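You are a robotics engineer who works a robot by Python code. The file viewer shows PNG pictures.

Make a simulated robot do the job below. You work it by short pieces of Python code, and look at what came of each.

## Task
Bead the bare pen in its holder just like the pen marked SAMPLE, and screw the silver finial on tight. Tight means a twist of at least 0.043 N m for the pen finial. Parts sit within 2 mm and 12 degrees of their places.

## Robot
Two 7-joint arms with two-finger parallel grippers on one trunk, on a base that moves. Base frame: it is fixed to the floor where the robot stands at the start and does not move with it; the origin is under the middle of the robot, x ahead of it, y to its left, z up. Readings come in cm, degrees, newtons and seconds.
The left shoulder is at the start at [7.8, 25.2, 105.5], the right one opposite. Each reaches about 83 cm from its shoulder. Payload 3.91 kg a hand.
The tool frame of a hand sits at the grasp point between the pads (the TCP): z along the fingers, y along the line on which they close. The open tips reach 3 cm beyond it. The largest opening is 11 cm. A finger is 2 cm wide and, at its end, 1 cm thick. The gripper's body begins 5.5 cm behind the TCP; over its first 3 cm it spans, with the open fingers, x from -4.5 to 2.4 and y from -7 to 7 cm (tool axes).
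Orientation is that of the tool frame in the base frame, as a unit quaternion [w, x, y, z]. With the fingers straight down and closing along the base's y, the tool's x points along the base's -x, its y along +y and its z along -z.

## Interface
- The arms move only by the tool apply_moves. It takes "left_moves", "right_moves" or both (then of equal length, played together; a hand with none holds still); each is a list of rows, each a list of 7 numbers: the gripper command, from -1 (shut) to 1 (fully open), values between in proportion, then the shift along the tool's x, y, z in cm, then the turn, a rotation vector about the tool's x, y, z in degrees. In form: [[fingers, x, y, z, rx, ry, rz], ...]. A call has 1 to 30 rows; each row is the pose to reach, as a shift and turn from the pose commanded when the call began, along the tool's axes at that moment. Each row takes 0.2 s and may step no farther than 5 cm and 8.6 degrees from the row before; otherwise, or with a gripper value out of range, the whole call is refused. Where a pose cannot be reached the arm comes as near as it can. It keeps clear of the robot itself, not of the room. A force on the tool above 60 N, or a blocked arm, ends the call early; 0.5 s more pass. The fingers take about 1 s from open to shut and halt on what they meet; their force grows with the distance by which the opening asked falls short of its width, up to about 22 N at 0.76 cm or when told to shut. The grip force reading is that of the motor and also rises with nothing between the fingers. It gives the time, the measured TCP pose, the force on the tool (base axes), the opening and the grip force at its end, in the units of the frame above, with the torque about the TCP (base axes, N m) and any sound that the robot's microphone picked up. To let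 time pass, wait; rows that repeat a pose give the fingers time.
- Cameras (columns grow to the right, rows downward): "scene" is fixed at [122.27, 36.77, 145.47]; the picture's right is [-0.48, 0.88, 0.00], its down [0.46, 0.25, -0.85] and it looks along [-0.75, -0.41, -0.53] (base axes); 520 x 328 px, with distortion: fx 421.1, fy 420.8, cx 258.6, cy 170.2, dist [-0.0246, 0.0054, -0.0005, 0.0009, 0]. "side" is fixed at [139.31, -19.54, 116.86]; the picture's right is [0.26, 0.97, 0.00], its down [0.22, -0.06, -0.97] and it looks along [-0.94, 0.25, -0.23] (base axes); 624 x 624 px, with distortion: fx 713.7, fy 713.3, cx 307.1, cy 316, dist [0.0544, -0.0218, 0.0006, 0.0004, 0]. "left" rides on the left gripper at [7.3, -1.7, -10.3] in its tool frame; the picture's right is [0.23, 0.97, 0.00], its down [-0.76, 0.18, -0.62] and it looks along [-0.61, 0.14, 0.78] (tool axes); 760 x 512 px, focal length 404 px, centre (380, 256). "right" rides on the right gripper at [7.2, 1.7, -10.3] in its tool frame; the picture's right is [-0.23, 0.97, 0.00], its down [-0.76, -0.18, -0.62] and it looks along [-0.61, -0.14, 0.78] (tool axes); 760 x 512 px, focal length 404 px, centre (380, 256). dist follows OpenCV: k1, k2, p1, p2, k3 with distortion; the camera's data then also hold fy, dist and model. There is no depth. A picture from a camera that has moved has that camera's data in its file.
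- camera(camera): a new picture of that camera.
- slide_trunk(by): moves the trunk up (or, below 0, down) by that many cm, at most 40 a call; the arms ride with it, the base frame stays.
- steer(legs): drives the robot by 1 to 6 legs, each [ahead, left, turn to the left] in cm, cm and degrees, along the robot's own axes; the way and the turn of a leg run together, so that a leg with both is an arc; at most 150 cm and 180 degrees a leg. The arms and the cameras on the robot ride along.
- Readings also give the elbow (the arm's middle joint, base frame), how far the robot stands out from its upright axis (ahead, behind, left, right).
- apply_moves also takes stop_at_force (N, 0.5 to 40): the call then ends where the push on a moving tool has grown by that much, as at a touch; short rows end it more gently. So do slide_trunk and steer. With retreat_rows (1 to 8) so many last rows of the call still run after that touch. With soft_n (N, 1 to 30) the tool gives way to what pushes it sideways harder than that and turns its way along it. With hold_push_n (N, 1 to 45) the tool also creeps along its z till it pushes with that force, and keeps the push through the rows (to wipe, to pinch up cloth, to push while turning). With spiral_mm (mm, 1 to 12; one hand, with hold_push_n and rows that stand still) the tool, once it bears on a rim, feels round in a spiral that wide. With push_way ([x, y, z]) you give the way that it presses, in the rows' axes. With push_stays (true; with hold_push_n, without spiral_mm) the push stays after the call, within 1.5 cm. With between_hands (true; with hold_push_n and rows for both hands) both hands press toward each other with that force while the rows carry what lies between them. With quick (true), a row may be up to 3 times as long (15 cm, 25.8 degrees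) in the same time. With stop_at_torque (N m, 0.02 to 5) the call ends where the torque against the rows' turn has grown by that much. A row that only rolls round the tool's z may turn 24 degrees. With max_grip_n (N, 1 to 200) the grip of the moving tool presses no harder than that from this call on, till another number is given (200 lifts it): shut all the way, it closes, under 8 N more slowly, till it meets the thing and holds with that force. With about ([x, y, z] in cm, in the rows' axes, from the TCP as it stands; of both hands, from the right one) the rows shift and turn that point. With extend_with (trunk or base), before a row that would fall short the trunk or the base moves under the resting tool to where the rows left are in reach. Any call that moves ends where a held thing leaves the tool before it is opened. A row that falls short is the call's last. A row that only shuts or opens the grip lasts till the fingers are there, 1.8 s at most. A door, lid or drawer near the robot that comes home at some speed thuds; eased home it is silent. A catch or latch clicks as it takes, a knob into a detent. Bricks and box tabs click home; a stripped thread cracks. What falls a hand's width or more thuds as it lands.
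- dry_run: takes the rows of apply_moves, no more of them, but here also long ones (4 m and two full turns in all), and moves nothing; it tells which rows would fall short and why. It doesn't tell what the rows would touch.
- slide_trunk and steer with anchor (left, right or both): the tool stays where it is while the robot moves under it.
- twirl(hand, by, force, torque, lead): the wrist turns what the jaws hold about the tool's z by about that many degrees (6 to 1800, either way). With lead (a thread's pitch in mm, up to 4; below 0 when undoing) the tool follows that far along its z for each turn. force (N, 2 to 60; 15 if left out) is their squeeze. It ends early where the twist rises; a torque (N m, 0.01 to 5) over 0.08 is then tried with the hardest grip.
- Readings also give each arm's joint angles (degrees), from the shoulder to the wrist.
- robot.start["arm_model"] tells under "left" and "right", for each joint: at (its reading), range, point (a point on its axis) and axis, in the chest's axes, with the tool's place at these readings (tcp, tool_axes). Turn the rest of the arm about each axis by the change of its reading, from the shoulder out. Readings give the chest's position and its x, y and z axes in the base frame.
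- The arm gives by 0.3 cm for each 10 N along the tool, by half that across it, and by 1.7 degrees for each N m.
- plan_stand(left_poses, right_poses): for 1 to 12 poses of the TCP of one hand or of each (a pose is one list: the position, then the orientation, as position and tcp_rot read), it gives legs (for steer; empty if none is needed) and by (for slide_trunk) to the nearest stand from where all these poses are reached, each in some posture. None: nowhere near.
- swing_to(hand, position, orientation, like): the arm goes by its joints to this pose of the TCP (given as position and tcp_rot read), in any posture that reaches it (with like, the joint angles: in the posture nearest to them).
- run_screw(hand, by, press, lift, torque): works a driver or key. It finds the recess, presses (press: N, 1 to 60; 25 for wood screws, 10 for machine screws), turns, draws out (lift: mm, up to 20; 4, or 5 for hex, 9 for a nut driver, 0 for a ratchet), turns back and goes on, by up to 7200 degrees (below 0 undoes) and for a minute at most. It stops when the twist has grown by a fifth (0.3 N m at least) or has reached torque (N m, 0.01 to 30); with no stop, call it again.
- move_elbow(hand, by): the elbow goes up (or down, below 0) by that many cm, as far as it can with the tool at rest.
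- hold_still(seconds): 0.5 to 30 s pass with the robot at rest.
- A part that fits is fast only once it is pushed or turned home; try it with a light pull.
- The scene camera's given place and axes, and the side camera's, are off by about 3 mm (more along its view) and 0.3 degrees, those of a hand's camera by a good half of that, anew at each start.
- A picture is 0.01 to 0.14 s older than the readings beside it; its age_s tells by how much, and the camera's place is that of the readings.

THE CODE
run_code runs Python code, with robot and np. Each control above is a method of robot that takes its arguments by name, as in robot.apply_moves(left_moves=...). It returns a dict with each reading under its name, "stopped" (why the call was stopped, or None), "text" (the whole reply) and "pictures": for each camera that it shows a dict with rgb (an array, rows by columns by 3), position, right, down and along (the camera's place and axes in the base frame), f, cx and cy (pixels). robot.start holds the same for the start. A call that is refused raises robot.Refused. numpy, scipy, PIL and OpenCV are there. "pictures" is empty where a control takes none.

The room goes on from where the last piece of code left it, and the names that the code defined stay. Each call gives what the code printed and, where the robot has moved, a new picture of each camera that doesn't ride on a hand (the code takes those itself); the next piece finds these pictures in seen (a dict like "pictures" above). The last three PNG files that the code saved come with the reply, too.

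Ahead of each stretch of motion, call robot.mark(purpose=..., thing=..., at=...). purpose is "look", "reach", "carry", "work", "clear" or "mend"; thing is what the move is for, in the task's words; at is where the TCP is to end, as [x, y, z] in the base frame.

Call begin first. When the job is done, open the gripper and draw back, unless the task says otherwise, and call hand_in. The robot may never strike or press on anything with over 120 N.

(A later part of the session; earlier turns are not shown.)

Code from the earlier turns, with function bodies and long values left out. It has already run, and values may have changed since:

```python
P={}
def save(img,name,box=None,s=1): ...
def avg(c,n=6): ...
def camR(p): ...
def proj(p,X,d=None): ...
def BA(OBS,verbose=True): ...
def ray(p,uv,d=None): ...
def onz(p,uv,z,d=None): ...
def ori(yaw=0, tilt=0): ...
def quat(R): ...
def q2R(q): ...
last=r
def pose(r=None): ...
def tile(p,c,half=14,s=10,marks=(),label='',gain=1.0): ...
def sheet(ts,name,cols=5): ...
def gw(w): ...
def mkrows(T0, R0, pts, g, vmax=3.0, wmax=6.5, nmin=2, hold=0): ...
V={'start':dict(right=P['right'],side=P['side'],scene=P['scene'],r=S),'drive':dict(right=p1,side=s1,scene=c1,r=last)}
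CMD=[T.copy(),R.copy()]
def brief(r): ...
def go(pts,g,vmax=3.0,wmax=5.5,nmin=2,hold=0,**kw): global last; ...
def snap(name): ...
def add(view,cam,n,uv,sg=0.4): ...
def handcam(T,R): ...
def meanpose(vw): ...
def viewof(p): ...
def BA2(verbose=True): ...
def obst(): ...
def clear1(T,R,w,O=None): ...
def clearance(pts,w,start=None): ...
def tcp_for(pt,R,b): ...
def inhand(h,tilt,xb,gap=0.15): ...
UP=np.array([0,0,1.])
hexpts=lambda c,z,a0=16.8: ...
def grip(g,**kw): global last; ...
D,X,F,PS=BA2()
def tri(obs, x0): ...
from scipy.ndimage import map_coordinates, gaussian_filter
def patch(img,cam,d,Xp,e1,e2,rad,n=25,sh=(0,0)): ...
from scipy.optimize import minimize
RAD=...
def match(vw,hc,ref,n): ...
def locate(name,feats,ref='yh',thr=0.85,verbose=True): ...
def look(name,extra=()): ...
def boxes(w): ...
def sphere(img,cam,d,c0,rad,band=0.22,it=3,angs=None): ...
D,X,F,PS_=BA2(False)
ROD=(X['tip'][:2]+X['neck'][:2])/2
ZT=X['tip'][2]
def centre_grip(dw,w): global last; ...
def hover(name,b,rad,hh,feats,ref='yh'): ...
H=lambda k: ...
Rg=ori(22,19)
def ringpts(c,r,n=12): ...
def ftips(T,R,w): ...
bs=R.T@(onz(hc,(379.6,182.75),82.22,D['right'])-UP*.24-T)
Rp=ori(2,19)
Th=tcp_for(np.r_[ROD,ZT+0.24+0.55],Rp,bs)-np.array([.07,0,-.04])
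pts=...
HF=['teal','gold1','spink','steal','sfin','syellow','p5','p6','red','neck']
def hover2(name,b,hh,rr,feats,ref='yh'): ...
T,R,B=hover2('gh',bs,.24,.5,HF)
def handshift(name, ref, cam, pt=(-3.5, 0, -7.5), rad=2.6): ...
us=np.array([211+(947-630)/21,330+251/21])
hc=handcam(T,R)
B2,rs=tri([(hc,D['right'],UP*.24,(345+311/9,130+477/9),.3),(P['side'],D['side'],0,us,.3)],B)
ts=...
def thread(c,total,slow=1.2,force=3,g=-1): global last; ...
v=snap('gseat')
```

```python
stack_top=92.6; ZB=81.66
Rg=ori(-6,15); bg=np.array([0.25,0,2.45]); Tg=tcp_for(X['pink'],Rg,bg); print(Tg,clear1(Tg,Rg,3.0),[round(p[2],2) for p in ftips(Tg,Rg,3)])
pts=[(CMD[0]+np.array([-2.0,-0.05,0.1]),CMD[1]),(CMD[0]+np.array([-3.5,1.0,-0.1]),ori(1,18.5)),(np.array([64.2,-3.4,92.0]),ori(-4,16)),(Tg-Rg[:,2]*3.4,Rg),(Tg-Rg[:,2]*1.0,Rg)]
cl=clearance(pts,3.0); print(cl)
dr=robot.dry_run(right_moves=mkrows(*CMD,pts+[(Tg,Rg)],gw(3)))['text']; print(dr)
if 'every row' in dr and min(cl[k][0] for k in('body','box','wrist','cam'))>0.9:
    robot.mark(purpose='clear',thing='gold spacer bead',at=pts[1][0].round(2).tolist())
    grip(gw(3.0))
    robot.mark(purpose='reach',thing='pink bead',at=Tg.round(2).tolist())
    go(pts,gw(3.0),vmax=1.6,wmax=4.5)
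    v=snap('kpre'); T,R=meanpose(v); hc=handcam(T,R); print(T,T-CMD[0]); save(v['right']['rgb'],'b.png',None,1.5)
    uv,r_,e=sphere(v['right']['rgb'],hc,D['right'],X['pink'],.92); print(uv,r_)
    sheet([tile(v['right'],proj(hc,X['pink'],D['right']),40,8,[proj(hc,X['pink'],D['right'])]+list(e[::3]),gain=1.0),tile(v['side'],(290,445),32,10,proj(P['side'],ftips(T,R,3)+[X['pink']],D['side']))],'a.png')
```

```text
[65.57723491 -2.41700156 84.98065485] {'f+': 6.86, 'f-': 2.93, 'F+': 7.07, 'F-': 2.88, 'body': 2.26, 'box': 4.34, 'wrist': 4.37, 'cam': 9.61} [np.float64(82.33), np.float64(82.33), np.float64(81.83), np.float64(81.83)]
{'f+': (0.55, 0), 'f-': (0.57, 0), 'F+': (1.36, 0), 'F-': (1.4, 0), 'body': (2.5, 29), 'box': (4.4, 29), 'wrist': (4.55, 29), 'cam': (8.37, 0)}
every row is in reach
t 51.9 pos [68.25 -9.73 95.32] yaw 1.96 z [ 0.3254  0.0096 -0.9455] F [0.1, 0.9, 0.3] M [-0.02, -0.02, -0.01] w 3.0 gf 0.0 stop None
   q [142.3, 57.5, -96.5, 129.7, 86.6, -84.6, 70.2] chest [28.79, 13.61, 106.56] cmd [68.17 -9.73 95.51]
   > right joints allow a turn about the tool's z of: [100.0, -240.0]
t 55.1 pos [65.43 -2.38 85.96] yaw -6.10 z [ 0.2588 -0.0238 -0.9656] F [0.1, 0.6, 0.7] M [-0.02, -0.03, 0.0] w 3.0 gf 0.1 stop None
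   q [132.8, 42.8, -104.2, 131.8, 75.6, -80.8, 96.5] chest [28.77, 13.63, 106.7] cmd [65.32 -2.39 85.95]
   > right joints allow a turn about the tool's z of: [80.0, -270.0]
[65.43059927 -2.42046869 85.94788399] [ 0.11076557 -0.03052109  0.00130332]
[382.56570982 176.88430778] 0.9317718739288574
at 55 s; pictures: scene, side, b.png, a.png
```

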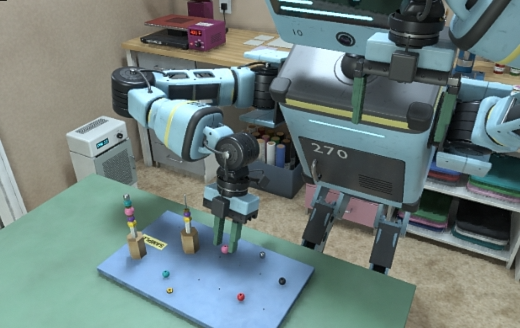

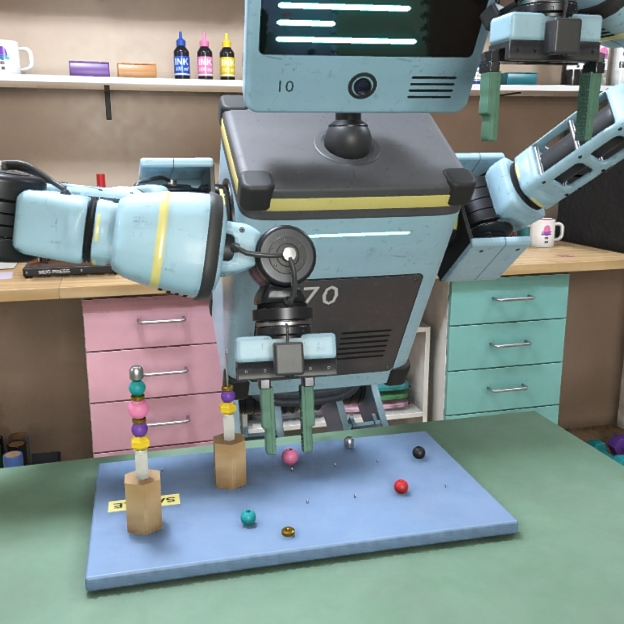

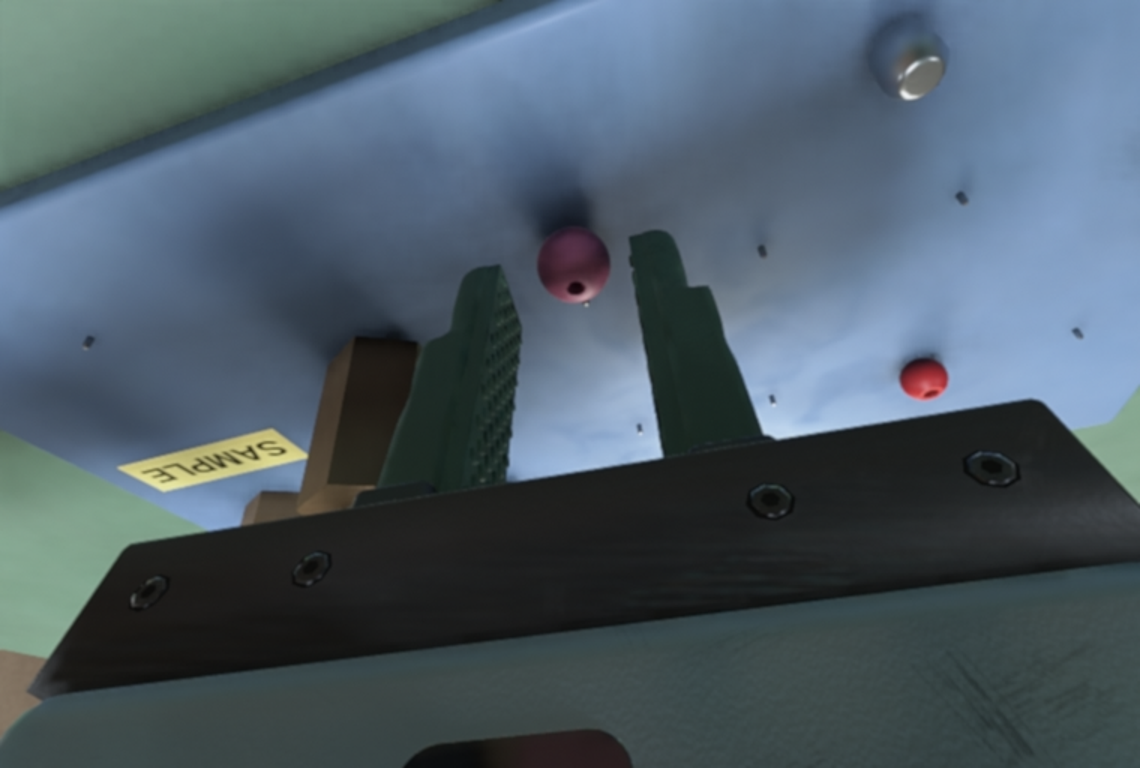

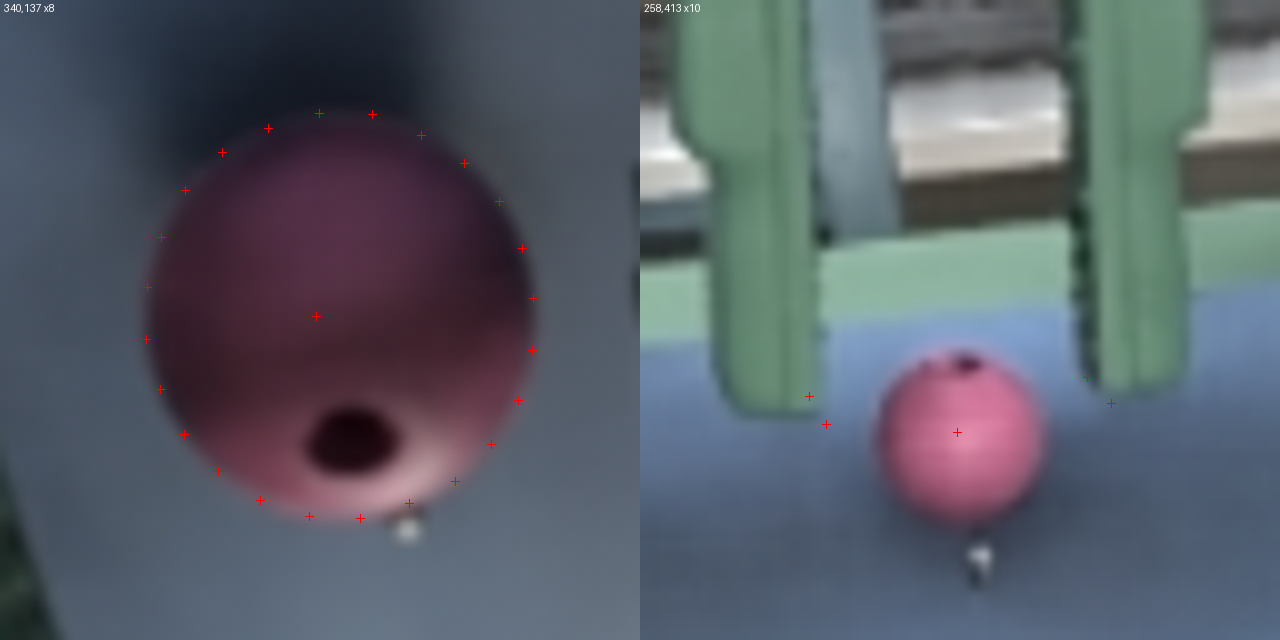

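```python
Km=onz(hc,uv,82.46,D['right']); print(R.T@(Km-T),proj(hc,Km+UP*.9,D['right']))
Tg=tcp_for(Km,R,bg)
go([(CMD[0]+Tg-T,Rg)],gw(2.7),vmax=0.45)
v=snap('kat'); T,R=meanpose(v); hc=handcam(T,R)
uv,r_,e=sphere(v['right']['rgb'],hc,D['right'],Km,.92); Km=onz(hc,uv,82.46,D['right']); print(uv,r_,R.T@(Km-T))
sheet([tile(v['right'],uv,40,8,[uv,proj(hc,Km+UP*.9,D['right'])]+list(e[::3]),gain=1.3),tile(v['side'],(290,445),32,10,proj(P['side'],ftips(T,R,2.7)+[Km],D['side']))],'a.png')
```

```text
[0.26301854 0.10007569 3.54124144] [384.23347301 193.48943892]
t 56.2 pos [65.73 -2.32 84.8 ] yaw -6.10 z [ 0.2588 -0.0238 -0.9656] F [0.2, -0.9, -0.4] M [0.02, -0.01, 0.0] w 2.71 gf 0.0 stop None
   q [131.3, 42.3, -104.9, 130.9, 73.8, -80.1, 96.5] chest [28.76, 13.63, 106.7] cmd [65.6  -2.31 84.89]
   > right joints allow a turn about the tool's z of: [80.0, -270.0]
[379.00260172 191.29741324] 0.9421387819676599 [ 0.36304091 -0.01729984  2.31084663]
at 56 s; pictures: scene, side, a.png
```

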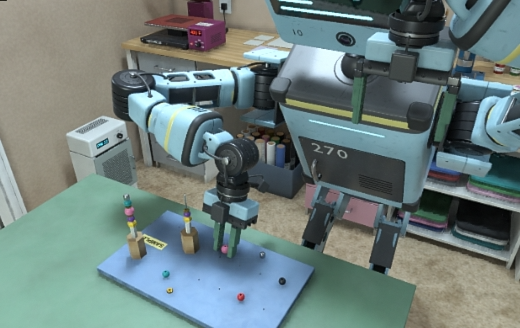

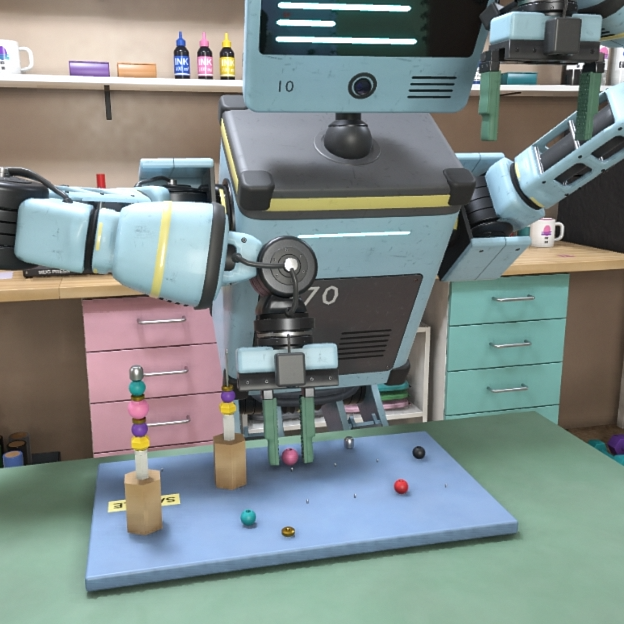

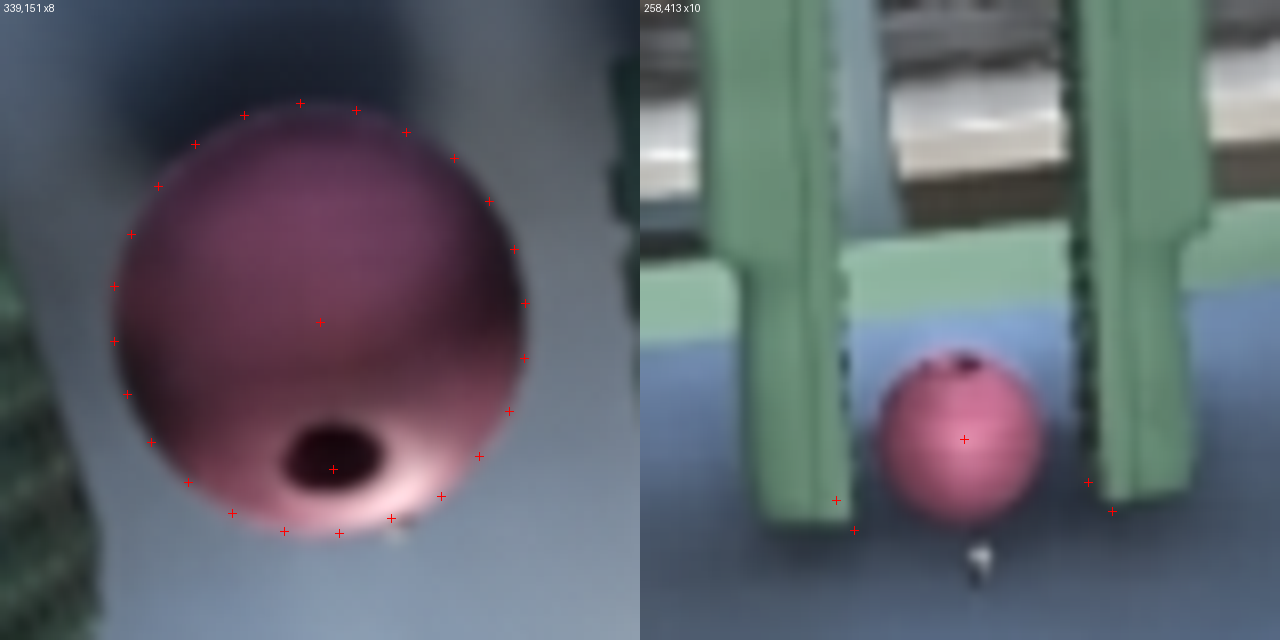

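```python
grip(-1)
v=snap('kgrip'); T,R=meanpose(v); hc=handcam(T,R)
sheet([tile(v['right'],(379,191),40,8,[uv,proj(hc,Km+UP*.83,D['right'])],gain=1.3)],'b.png')
bk=np.array([0.32,0,2.39])
Rp=ori(-6,15); Th=tcp_for(np.r_[ROD,ZT+0.83+0.6],Rp,bk)-np.array([.04,0.01,0])
pts=[(CMD[0]+np.array([-0.1,0,3.0]),Rg),(np.array([66.4,-4.5,97.]),Rp),(Th+np.array([-0.4,1.0,1.7]),Rp),(Th+UP*1.0,Rp),(Th,Rp)]
print(clearance(pts,1.9))
if 1.5<last['right_gripper_width']<2:
    robot.mark(purpose='carry',thing='pink bead',at=tcp_for(np.r_[ROD,93.4],Rp,bk).round(2).tolist())
    go(pts,-1,vmax=1.6,wmax=4.5)
    T,R,B,B2=hover('kh',bk,.94,.83,HF)
```

```text
t 56.8 pos [65.71 -2.29 84.82] yaw -6.10 z [ 0.2588 -0.0238 -0.9656] F [-1.0, 0.9, -0.1] M [-0.01, 0.0, -0.01] w 1.75 gf 22.2 stop None
   q [131.3, 42.3, -104.8, 130.9, 73.8, -80.1, 96.6] chest [28.76, 13.64, 106.7] cmd [65.6  -2.31 84.89]
   > right joints allow a turn about the tool's z of: [80.0, -270.0]
{'f+': (1.19, 29), 'f-': (1.21, 29), 'F+': (3.75, 29), 'F-': (2.88, 16), 'body': (2.31, 0), 'box': (4.44, 0), 'wrist': (4.45, 0), 'cam': (9.68, 0)}
t 61.0 pos [ 68.46  -9.62 100.1 ] yaw -6.08 z [ 0.257  -0.0217 -0.9662] F [-0.5, -0.5, 0.0] M [0.0, -0.01, -0.01] w 1.75 gf 21.9 stop None
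   q [146.7, 54.1, -93.3, 123.3, 96.2, -91.6, 74.8] chest [28.73, 13.68, 106.59] cmd [ 68.41  -9.68 100.36]
   > right joints allow a turn about the tool's z of: [100.0, -240.0]
locate [('teal', np.float64(0.99)), ('gold1', np.float64(0.99)), ('spink', np.float64(0.98)), ('steal', np.float64(0.99)), ('sfin', np.float64(0.98)), ('syellow', np.float64(0.98)), ('p5', np.float64(0.88)), ('p6', np.float64(0.99)), ('red', np.float64(0.99)), ('neck', np.float64(0.93))] res [ 0.1  0.1 -0.   0.2  0.2 -0.  -0.5 -0.3 -0.3 -0.2  0.2 -0.1 -0.3 -0.3
 -0.2 -0.1  0.  -0.   0.5  1.5] d [ 0.046 -0.05  -0.008 -0.025  0.119 -0.147] T [ 68.527  -9.711 100.121] T-cmd [ 0.121 -0.035 -0.242]
r 0.9331944919688279 0.9190157132760562 uv [379.90382298 191.57045201] by grasp [ 0.075 -0.034  0.357] by tri [ 0.059 -0.025  0.399] [-0.   0.   0.1  0. ] b [0.326 0.007 2.345]
at 61 s; pictures: scene, side, b.png, a.png
```

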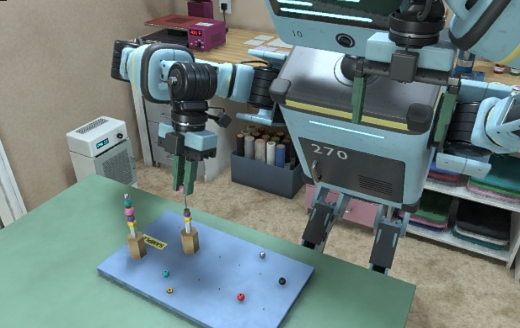

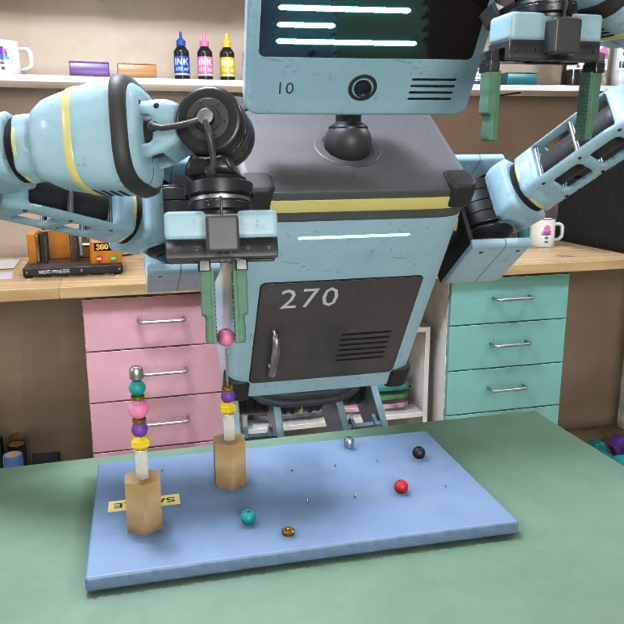

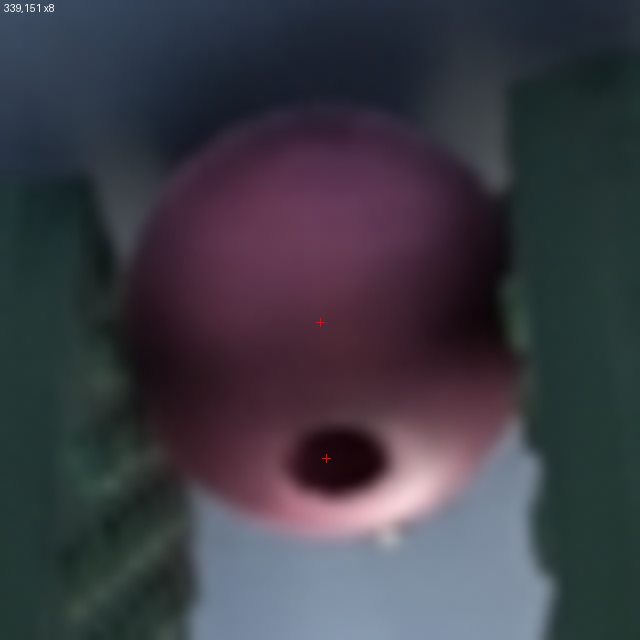

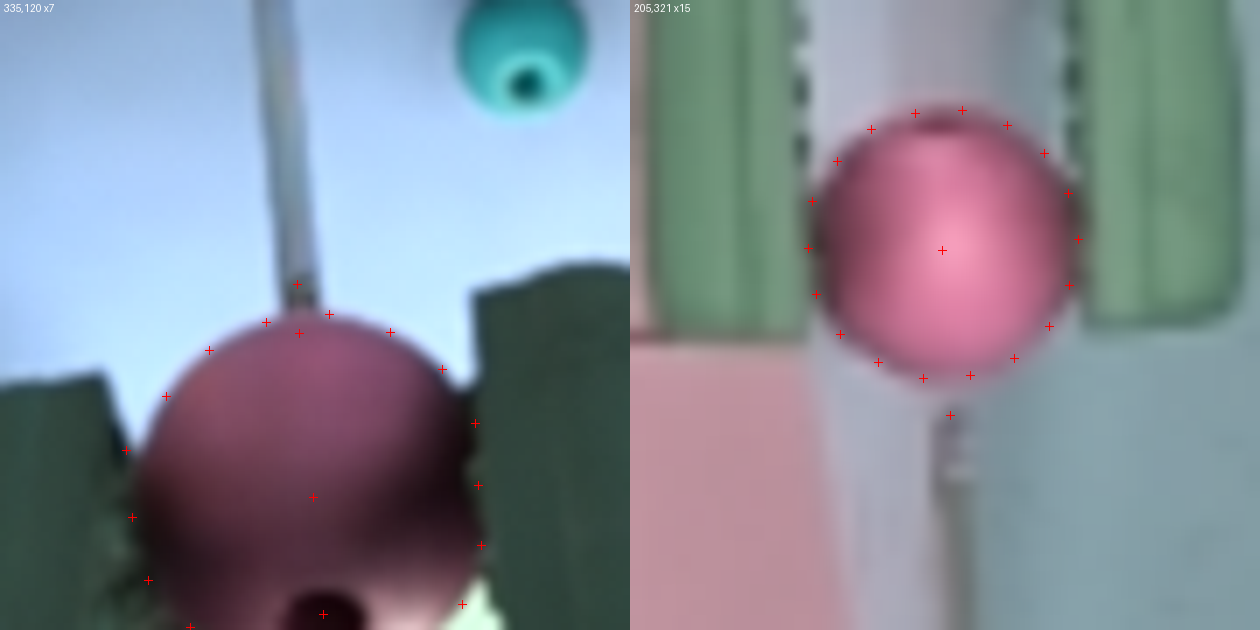

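```python
thread([-0.065,0.03],4.25,slow=1.1)
v=snap('kseat'); sheet([tile(v['side'],(190,400),80,4),tile(v['right'],(380,190),64,5,gain=1.3)],'a.png')
print([(k,V[k]['r']['right_elbow']) for k in ['yhover','pat','gat','kat','kh','kseat']])
stack_top=94.25
Rg=ori(-10,0); bg=np.array([0,0,2.85]); G1=np.r_[X['gold1'][:2],81.9]; Tg=tcp_for(G1,Rg,bg); print(Tg,clear1(Tg,Rg,2.4))
pts=[(CMD[0]+np.array([-0.3,0.03,2.4]),CMD[1]),(CMD[0]+np.array([0.8,0.4,4.9]),ori(-6.5,13)),(np.array([75.5,-7.3,100.]),ori(-9,5)),(Tg+UP*8,Rg),(Tg+UP*4.5,Rg)]
cl=clearance(pts,2.8); print(cl)
dr=robot.dry_run(right_moves=mkrows(*CMD,pts+[(Tg,Rg)],gw(3)))['text']; print(dr)
```

```text
t 65.1 pos [68.39 -9.85 96.05] yaw -6.08 z [ 0.257  -0.0217 -0.9662] F [1.5, -0.2, 0.6] M [0.0, 0.01, 0.0] w 1.75 gf 22.0 stop None
   q [143.4, 55.1, -96.6, 126.1, 91.1, -87.7, 76.5] chest [28.72, 13.69, 106.59] cmd [68.34 -9.65 96.11]
   > right joints allow a turn about the tool's z of: [90.0, -240.0]
[('yhover', [53.69, -34.84, 110.6]), ('pat', [41.75, -43.14, 106.19]), ('gat', [42.12, -42.79, 106.96]), ('kat', [56.61, -31.9, 109.17]), ('kh', [50.4, -36.68, 114.25]), ('kseat', [50.58, -37.29, 113.21])]
[80.64357202 -6.12035666 84.75      ] {'f+': 10.32, 'f-': 8.75, 'F+': 10.24, 'F-': 8.53, 'body': 6.95, 'box': 11.5, 'wrist': 6.8, 'cam': 4.53}
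{'f+': (0.43, 0), 'f-': (0.44, 0), 'F+': (1.28, 0), 'F-': (1.28, 0), 'body': (5.61, 0), 'box': (5.95, 0), 'wrist': (8.13, 29), 'cam': (5.49, 29)}
every row is in reach
at 65 s; pictures: scene, side, a.png
```

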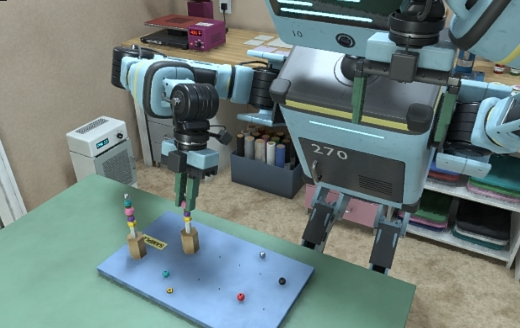

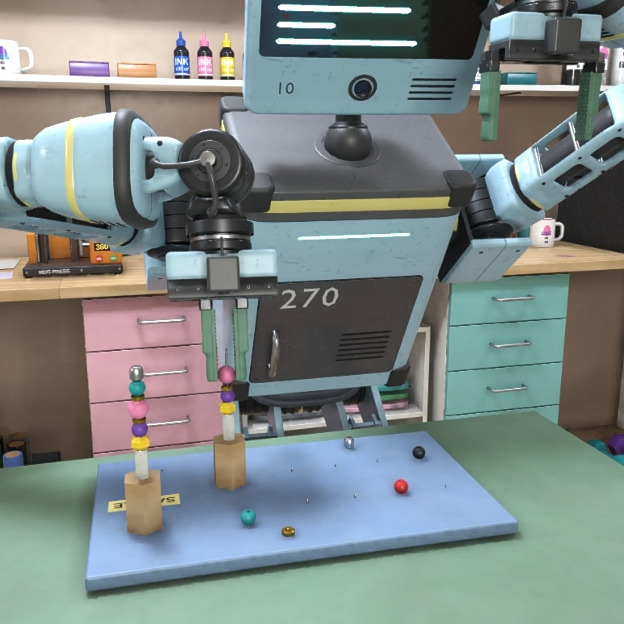

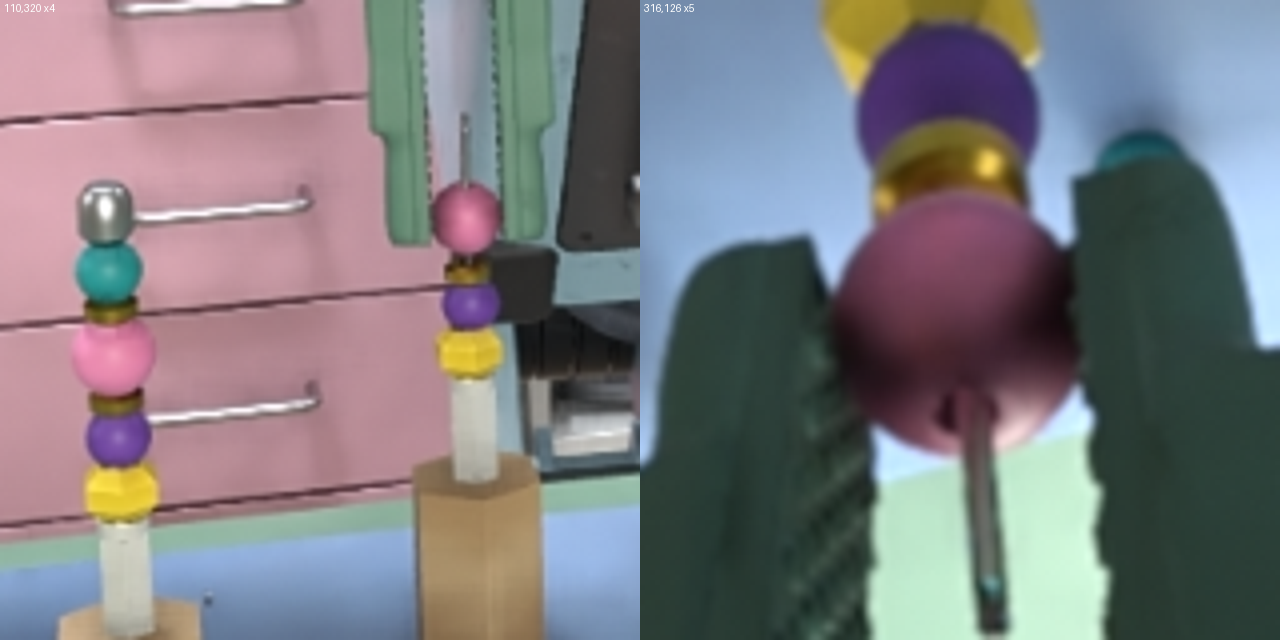

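```python
def release(dz,w):
    global last
    dl=[float(x) for x in CMD[1].T@(-UP*dz)]
    last=robot.apply_moves(right_moves=[[-1]+dl+[0,0,0],[gw(w)]+dl+[0,0,0]]); CMD[0]=CMD[0]-UP*dz; brief(last)
release(0.2,2.7)
pts=[(CMD[0]+np.array([-0.3,0.03,2.5]),CMD[1]),(CMD[0]+np.array([0.8,0.4,5.1]),ori(-6.5,13)),(np.array([75.5,-7.3,100.]),ori(-9,5)),(Tg+np.array([-0.3,0,8]),Rg),(Tg+UP*4,Rg),(Tg+UP*1.5,Rg)]
robot.mark(purpose='reach',thing='second gold spacer bead',at=Tg.round(2).tolist())
go(pts,gw(2.7),vmax=1.6,wmax=4.5); print(last['right_elbow'])
v=snap('g1pre'); T,R=meanpose(v); hc=handcam(T,R); print(T,T-CMD[0]); save(v['right']['rgb'],'b.png',None,1.5)
sheet([tile(v['right'],proj(hc,G1,D['right']),32,10,proj(hc,[G1+UP*.24]+ringpts(G1+UP*.24,.5),D['right']),gain=1.3),tile(v['side'],(288,518),32,10,proj(P['side'],ftips(T,R,2.7)+[G1],D['side']))],'a.png')
```

```text
t 65.8 pos [68.48 -9.74 95.72] yaw -6.08 z [ 0.257  -0.0217 -0.9662] F [0.3, -0.2, 0.7] M [0.0, 0.02, 0.03] w 2.64 gf 0.1 stop None
   q [143.1, 55.1, -96.7, 126.3, 90.7, -87.5, 76.8] chest [28.72, 13.68, 106.59] cmd [68.34 -9.65 95.91]
   > right joints allow a turn about the tool's z of: [90.0, -250.0]
t 71.0 pos [80.6  -6.17 86.16] yaw -10.33 z [ 2.e-03 -2.e-04 -1.e+00] F [-0.2, 0.5, 0.7] M [0.01, 0.01, -0.03] w 2.64 gf 0.1 stop None
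   q [129.6, 34.5, -100.9, 86.8, 96.1, -83.5, 61.6] chest [28.76, 13.73, 106.53] cmd [80.64 -6.12 86.25]
   > right joints allow a turn about the tool's z of: [110.0, -230.0]
[59.15, -27.97, 108.55]
[80.62458424 -6.10716399 86.27822799] [-0.01898778  0.01319267  0.02822799]
at 71 s; pictures: scene, side, b.png, a.png
```

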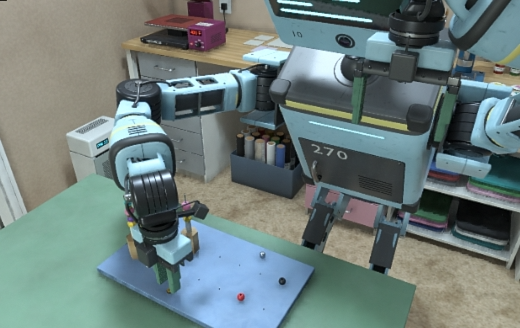

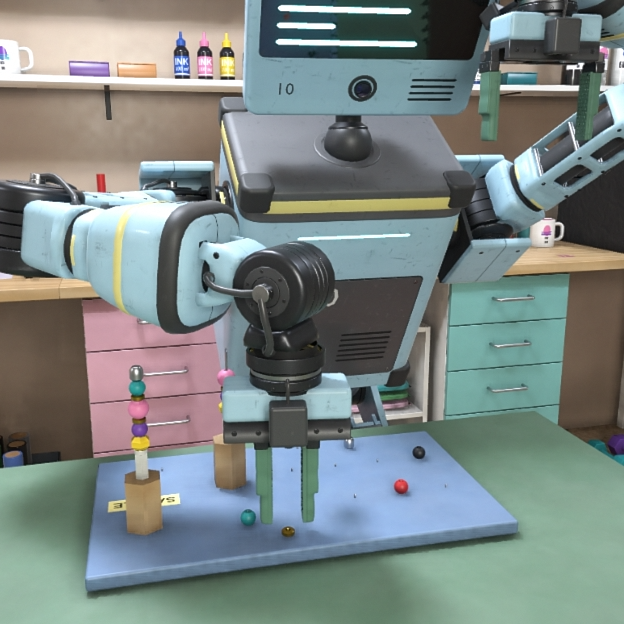

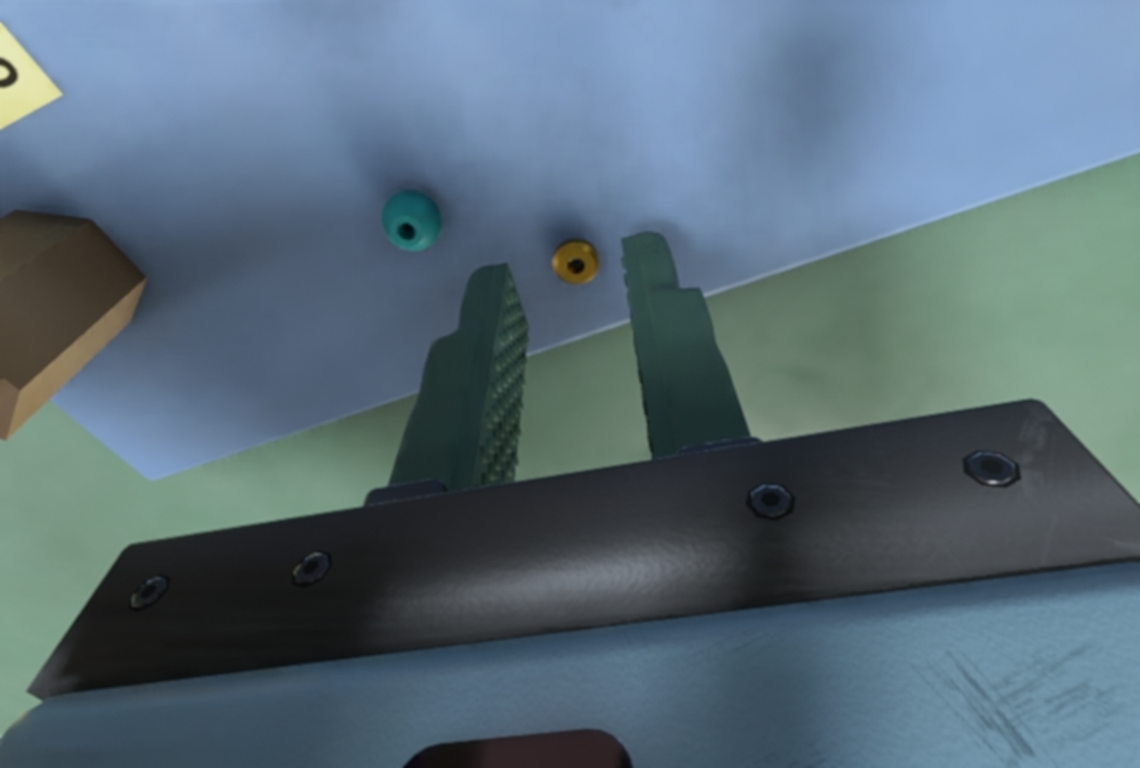

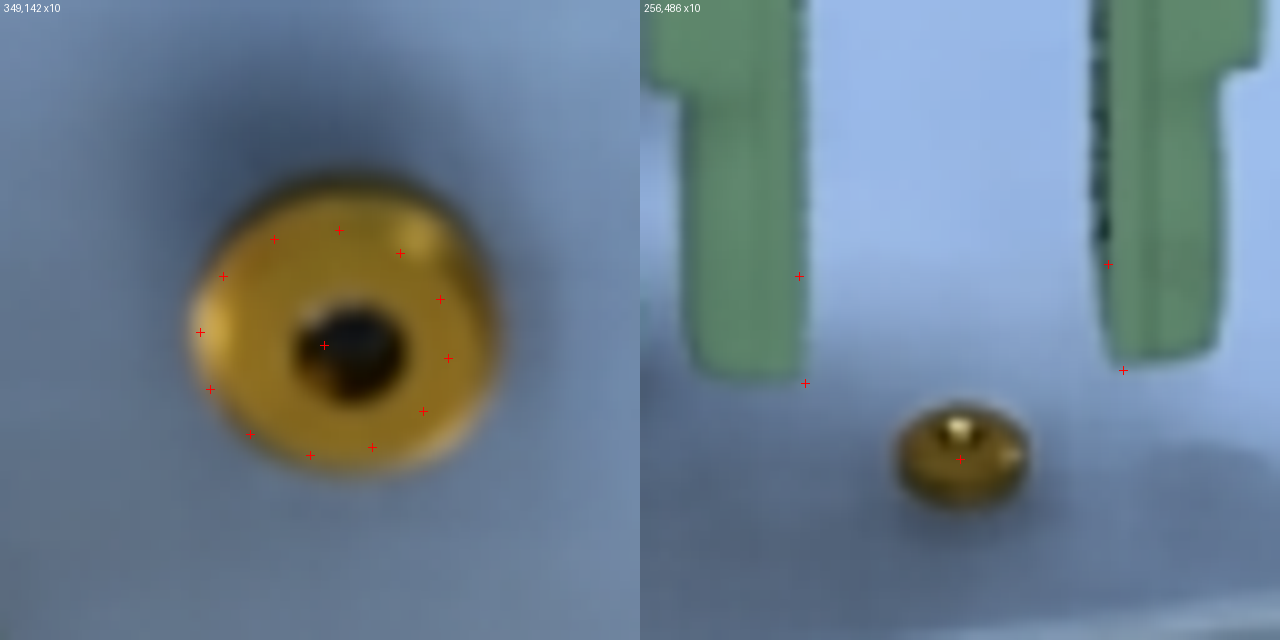

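```python
Gm=onz(hc,(384.1,177.4),82.14,D['right'])-UP*.24; print(Gm,R.T@(Gm-T))
uv,r_,e=sphere(v['right']['rgb'],hc,D['right'],X['teal'],.72); print(onz(hc,uv,82.3,D['right']),r_)
Tg=tcp_for(Gm,R,bg)
go([(CMD[0]+Tg-T+UP*0.8,Rg),(CMD[0]+Tg-T,Rg)],gw(2.2),vmax=0.45,stop_at_force=2.5)
v=snap('g1at'); T,R=meanpose(v); hc=handcam(T,R); print(T,T-CMD[0],R.T@(Gm-T),last['right_elbow'])
sheet([tile(v['right'],(381,190),32,10,proj(hc,[T+R@bg+UP*.24,Gm+UP*.24],D['right']),gain=1.5),tile(v['side'],(288,518),32,10,proj(P['side'],ftips(T,R,2.2)+[Gm],D['side']))],'a.png')
```

```text
[80.7215794  -6.03866396 81.9       ] [-0.07823104  0.09011502  4.37821194]
[77.85481499 -9.29795216 82.3       ] 0.7269003799564056
t 72.4 pos [80.9  -6.14 84.65] yaw -10.33 z [ 0.0022  0.0018 -1.    ] F [0.7, 0.0, -0.6] M [-0.04, -0.01, 0.04] w 2.25 gf 0.2 stop None
   q [128.1, 34.1, -101.1, 86.0, 95.0, -82.3, 61.2] chest [28.75, 13.73, 106.53] cmd [80.74 -6.05 84.72]
   > right joints allow a turn about the tool's z of: [110.0, -230.0]
[80.91806658 -6.11780209 84.73241617] [ 0.18004512 -0.06996398  0.01064813] [0.2105889  0.04129703 2.83220732] [59.64, -27.94, 107.36]
at 72 s; pictures: scene, side, a.png
```

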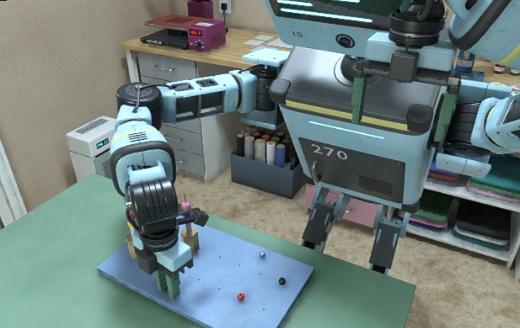

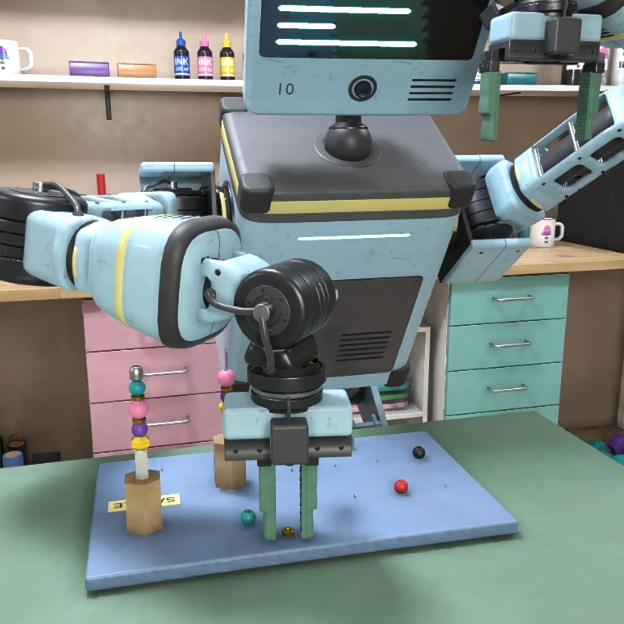

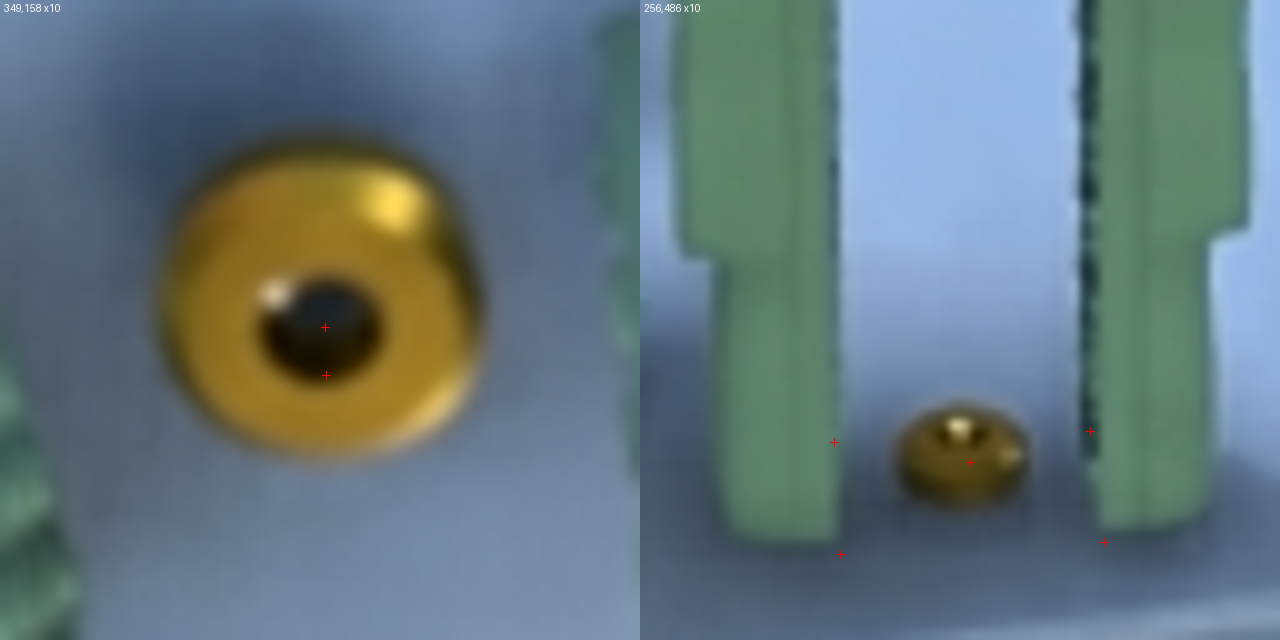

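```python
grip(-1)
bs=np.array([0.18,0.01,2.88])
Rp=ori(-10,0); Th=tcp_for(np.r_[ROD,ZT+0.24+0.9],Rp,bs)-np.array([.08,-0.02,-0.1])
pts=[(CMD[0]+np.array([-0.1,0,3.5]),Rg),(np.array([78.5,-6.8,96.5]),Rp),(Th+np.array([2.2,0.7,1.7]),Rp),(Th+UP*1.0,Rp),(Th,Rp)]
def boxes(w):
    return {'f+':([-1,w/2,-.2],[1,w/2+1.2,3]),'f-':([-1,-w/2-1.2,-.2],[1,-w/2,3]),'F+':([-1.1,w/2,-5.5],[1.1,w/2+1.6,.2]),'F-':([-1.1,-w/2-1.6,-5.5],[1.1,-w/2,.2]),
    'body':([-2.5,-5.55,-10.2],[2.5,5.55,-5.5]),'box':([-4.5,-1.7,-10],[-2.4,1.7,-5.5]),'wrist':([-3.6,-3.6,-23],[3.6,3.6,-10]),'cam':([2.4,-.9,-14],[10.2,4.5,-8.8])}
cl=clearance(pts,1.2); print(cl); dr=robot.dry_run(right_moves=mkrows(*CMD,pts,-1))['text']; print(dr)
if 0.9<last['right_gripper_width']<1.3 and 'every row' in dr and cl['cam'][0]>1.5:
    robot.mark(purpose='carry',thing='second gold spacer bead',at=tcp_for(np.r_[ROD,94.5],Rp,bs).round(2).tolist())
    go(pts,-1,vmax=1.6,wmax=4.5)
    HF=['teal','spink','steal','sfin','syellow','p5','p6','p7','red','neck']
    T,R,B=hover2('g1h',bs,.24,.5,HF); save(V['g1h']['right']['rgb'],'b.png',None,1.5)
```

```text
t 73.0 pos [80.91 -6.14 84.64] yaw -10.33 z [ 0.0022  0.0018 -1.    ] F [0.4, 0.3, -0.8] M [0.0, -0.02, -0.03] w 1.17 gf 21.8 stop None
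   q [128.0, 34.1, -101.1, 86.0, 95.0, -82.3, 61.2] chest [28.75, 13.73, 106.53] cmd [80.74 -6.05 84.72]
   > right joints allow a turn about the tool's z of: [110.0, -230.0]
{'f+': (1.3, 29), 'f-': (1.31, 29), 'F+': (4.04, 29), 'F-': (4.04, 29), 'body': (6.68, 10), 'box': (10.0, 29), 'wrist': (6.94, 0), 'cam': (3.92, 0)}
every row is in reach
t 77.8 pos [ 68.89  -9.82 100.41] yaw -10.44 z [ 2.e-03 -2.e-04 -1.e+00] F [0.0, -0.4, 0.8] M [-0.03, -0.03, 0.0] w 1.17 gf 21.7 stop None
   q [145.1, 50.0, -93.2, 111.4, 108.6, -97.8, 72.4] chest [28.63, 13.65, 106.53] cmd [ 68.85  -9.72 100.66]
   > right joints allow a turn about the tool's z of: [100.0, -240.0]
locate [('p6', np.float64(0.97)), ('p7', np.float64(0.99)), ('red', np.float64(0.98))] res [-0.2 -0.3  0.   0.   0.2  0.1] d [-0.048  0.011 -0.007  0.02   0.046  0.013] T [ 68.863  -9.832 100.473] T-cmd [ 0.014 -0.113 -0.188]
by grasp [-0.067 -0.093  0.812]
at 78 s; pictures: scene, side, a.png, b.png
```

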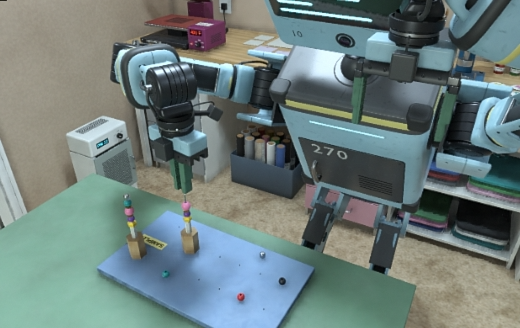

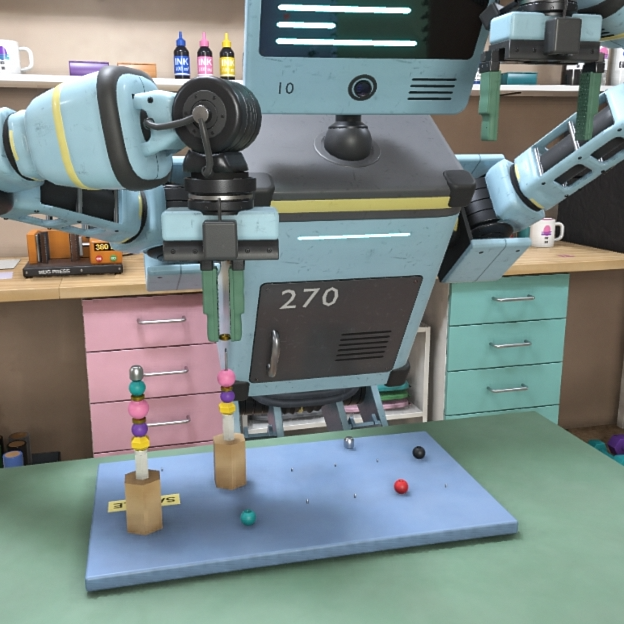

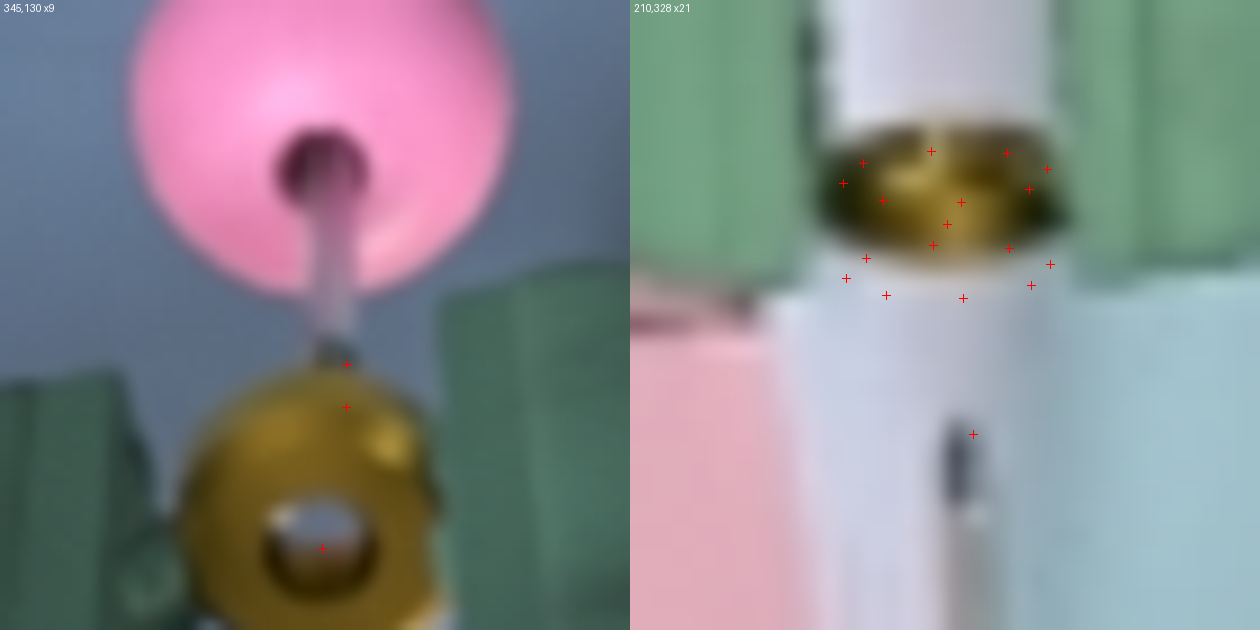

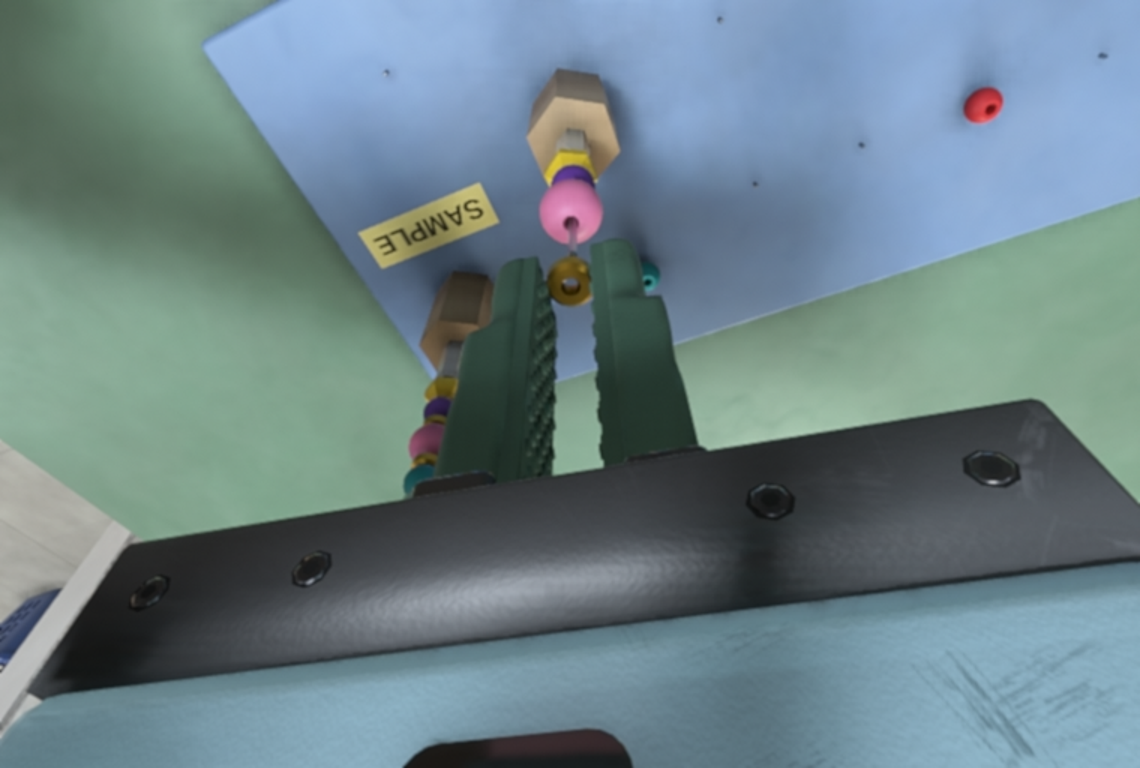

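```python
def direct(name,nh,ns_,bh,bs_,hoff,hh):
    T,R=PS[name]; hc=handcam(T,R)
    N,r1=tri([(hc,D['right'],0,nh,.3),(P['side'],D['side'],0,ns_,.3)],X['neck'])
    B,r2=tri([(hc,D['right'],UP*hoff,bh,.3),(P['side'],D['side'],0,bs_,.3)],X['neck']+UP)
    off=B-N-UP*(0.38+hh); print('neck',N.round(3),r1.round(1),'bead',B.round(3),r2.round(1),'in hand',(R.T@(B-T)).round(3),'OFF',off.round(3)); return off
off=direct('g1h',(345+336/9,130+358/9),(210+336/21,328+510/21),(345+320/9,130+548/9),(210+313/21,328+192/21),.24,.24)
```

```text
neck [68.71  -9.733 96.142] [-0.2  0.   0.4  0. ] bead [68.609 -9.773 97.732] [-0.3  0.1  0.8  0.1] in hand [0.261 0.014 2.741] OFF [-0.102 -0.04   0.97 ]
at 78 s; pictures: none, as the robot has not moved
```

```python
go([(CMD[0]+np.array([0.07,0.04,-0.3]),CMD[1]),(CMD[0]+np.array([0.07,0.04,-0.68]),CMD[1])],-1,vmax=0.25)
v=snap('g1h2')
X['bpink']=onz(handcam(*PS['g1h']),(345+322/9,130+170/9),94.2,D['right']); RAD['bpink']=0.4; print(X['bpink'])
T,R=locate('g1h2',['p1','p2','p5','p6','p7','red','bpink'],'g1h',thr=.8)
bs=np.array([0.261,0.014,2.741]); N=np.array([68.71,-9.733,96.142]); B=T+R@bs; print(B-N-UP*.62, handshift('g1h2','g1h','side'),handshift('g1h2','g1h','scene'))
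hc=handcam(T,R)
sheet([tile(v['right'],(380,165),35,9,list(proj(hc,[X['bpink'],N,B+UP*.24],D['right'])),gain=1.15),tile(v['side'],(225,343),15,21,proj(P['side'],[N,B],D['side']),gain=1.2)],'a.png')
```

```text
t 78.9 pos [69.1  -9.71 99.85] yaw -10.33 z [ 0.0022  0.0018 -1.    ] F [-0.5, 0.2, 1.0] M [0.02, -0.01, -0.02] w 1.17 gf 21.4 stop None
   q [144.4, 50.0, -93.4, 111.5, 107.9, -97.2, 72.4] chest [28.63, 13.66, 106.53] cmd [68.92 -9.68 99.98]
   > right joints allow a turn about the tool's z of: [100.0, -240.0]
[68.66437805 -9.77258623 94.2       ]
locate [('p1', np.float64(0.97)), ('p2', np.float64(0.99)), ('p5', np.float64(0.99)), ('p6', np.float64(0.99)), ('p7', np.float64(0.99)), ('red', np.float64(1.0)), ('bpink', np.float64(0.99))] res [-0.   0.2 -0.  -0.1 -0.1 -0.2  0.1  0.1  0.1  0.1 -0.2 -0.   0.  -0.1] d [-0.056 -0.049 -0.062 -0.088  0.011 -0.006] T [69.031 -9.757 99.833] T-cmd [ 0.112 -0.078 -0.149]
[0.06958121 0.03519047 0.32937772] (array([ 0.25, -0.3 ]), np.float64(0.988)) (array([0.18, 0.01]), np.float64(0.985))
at 79 s; pictures: scene, side, a.png
```

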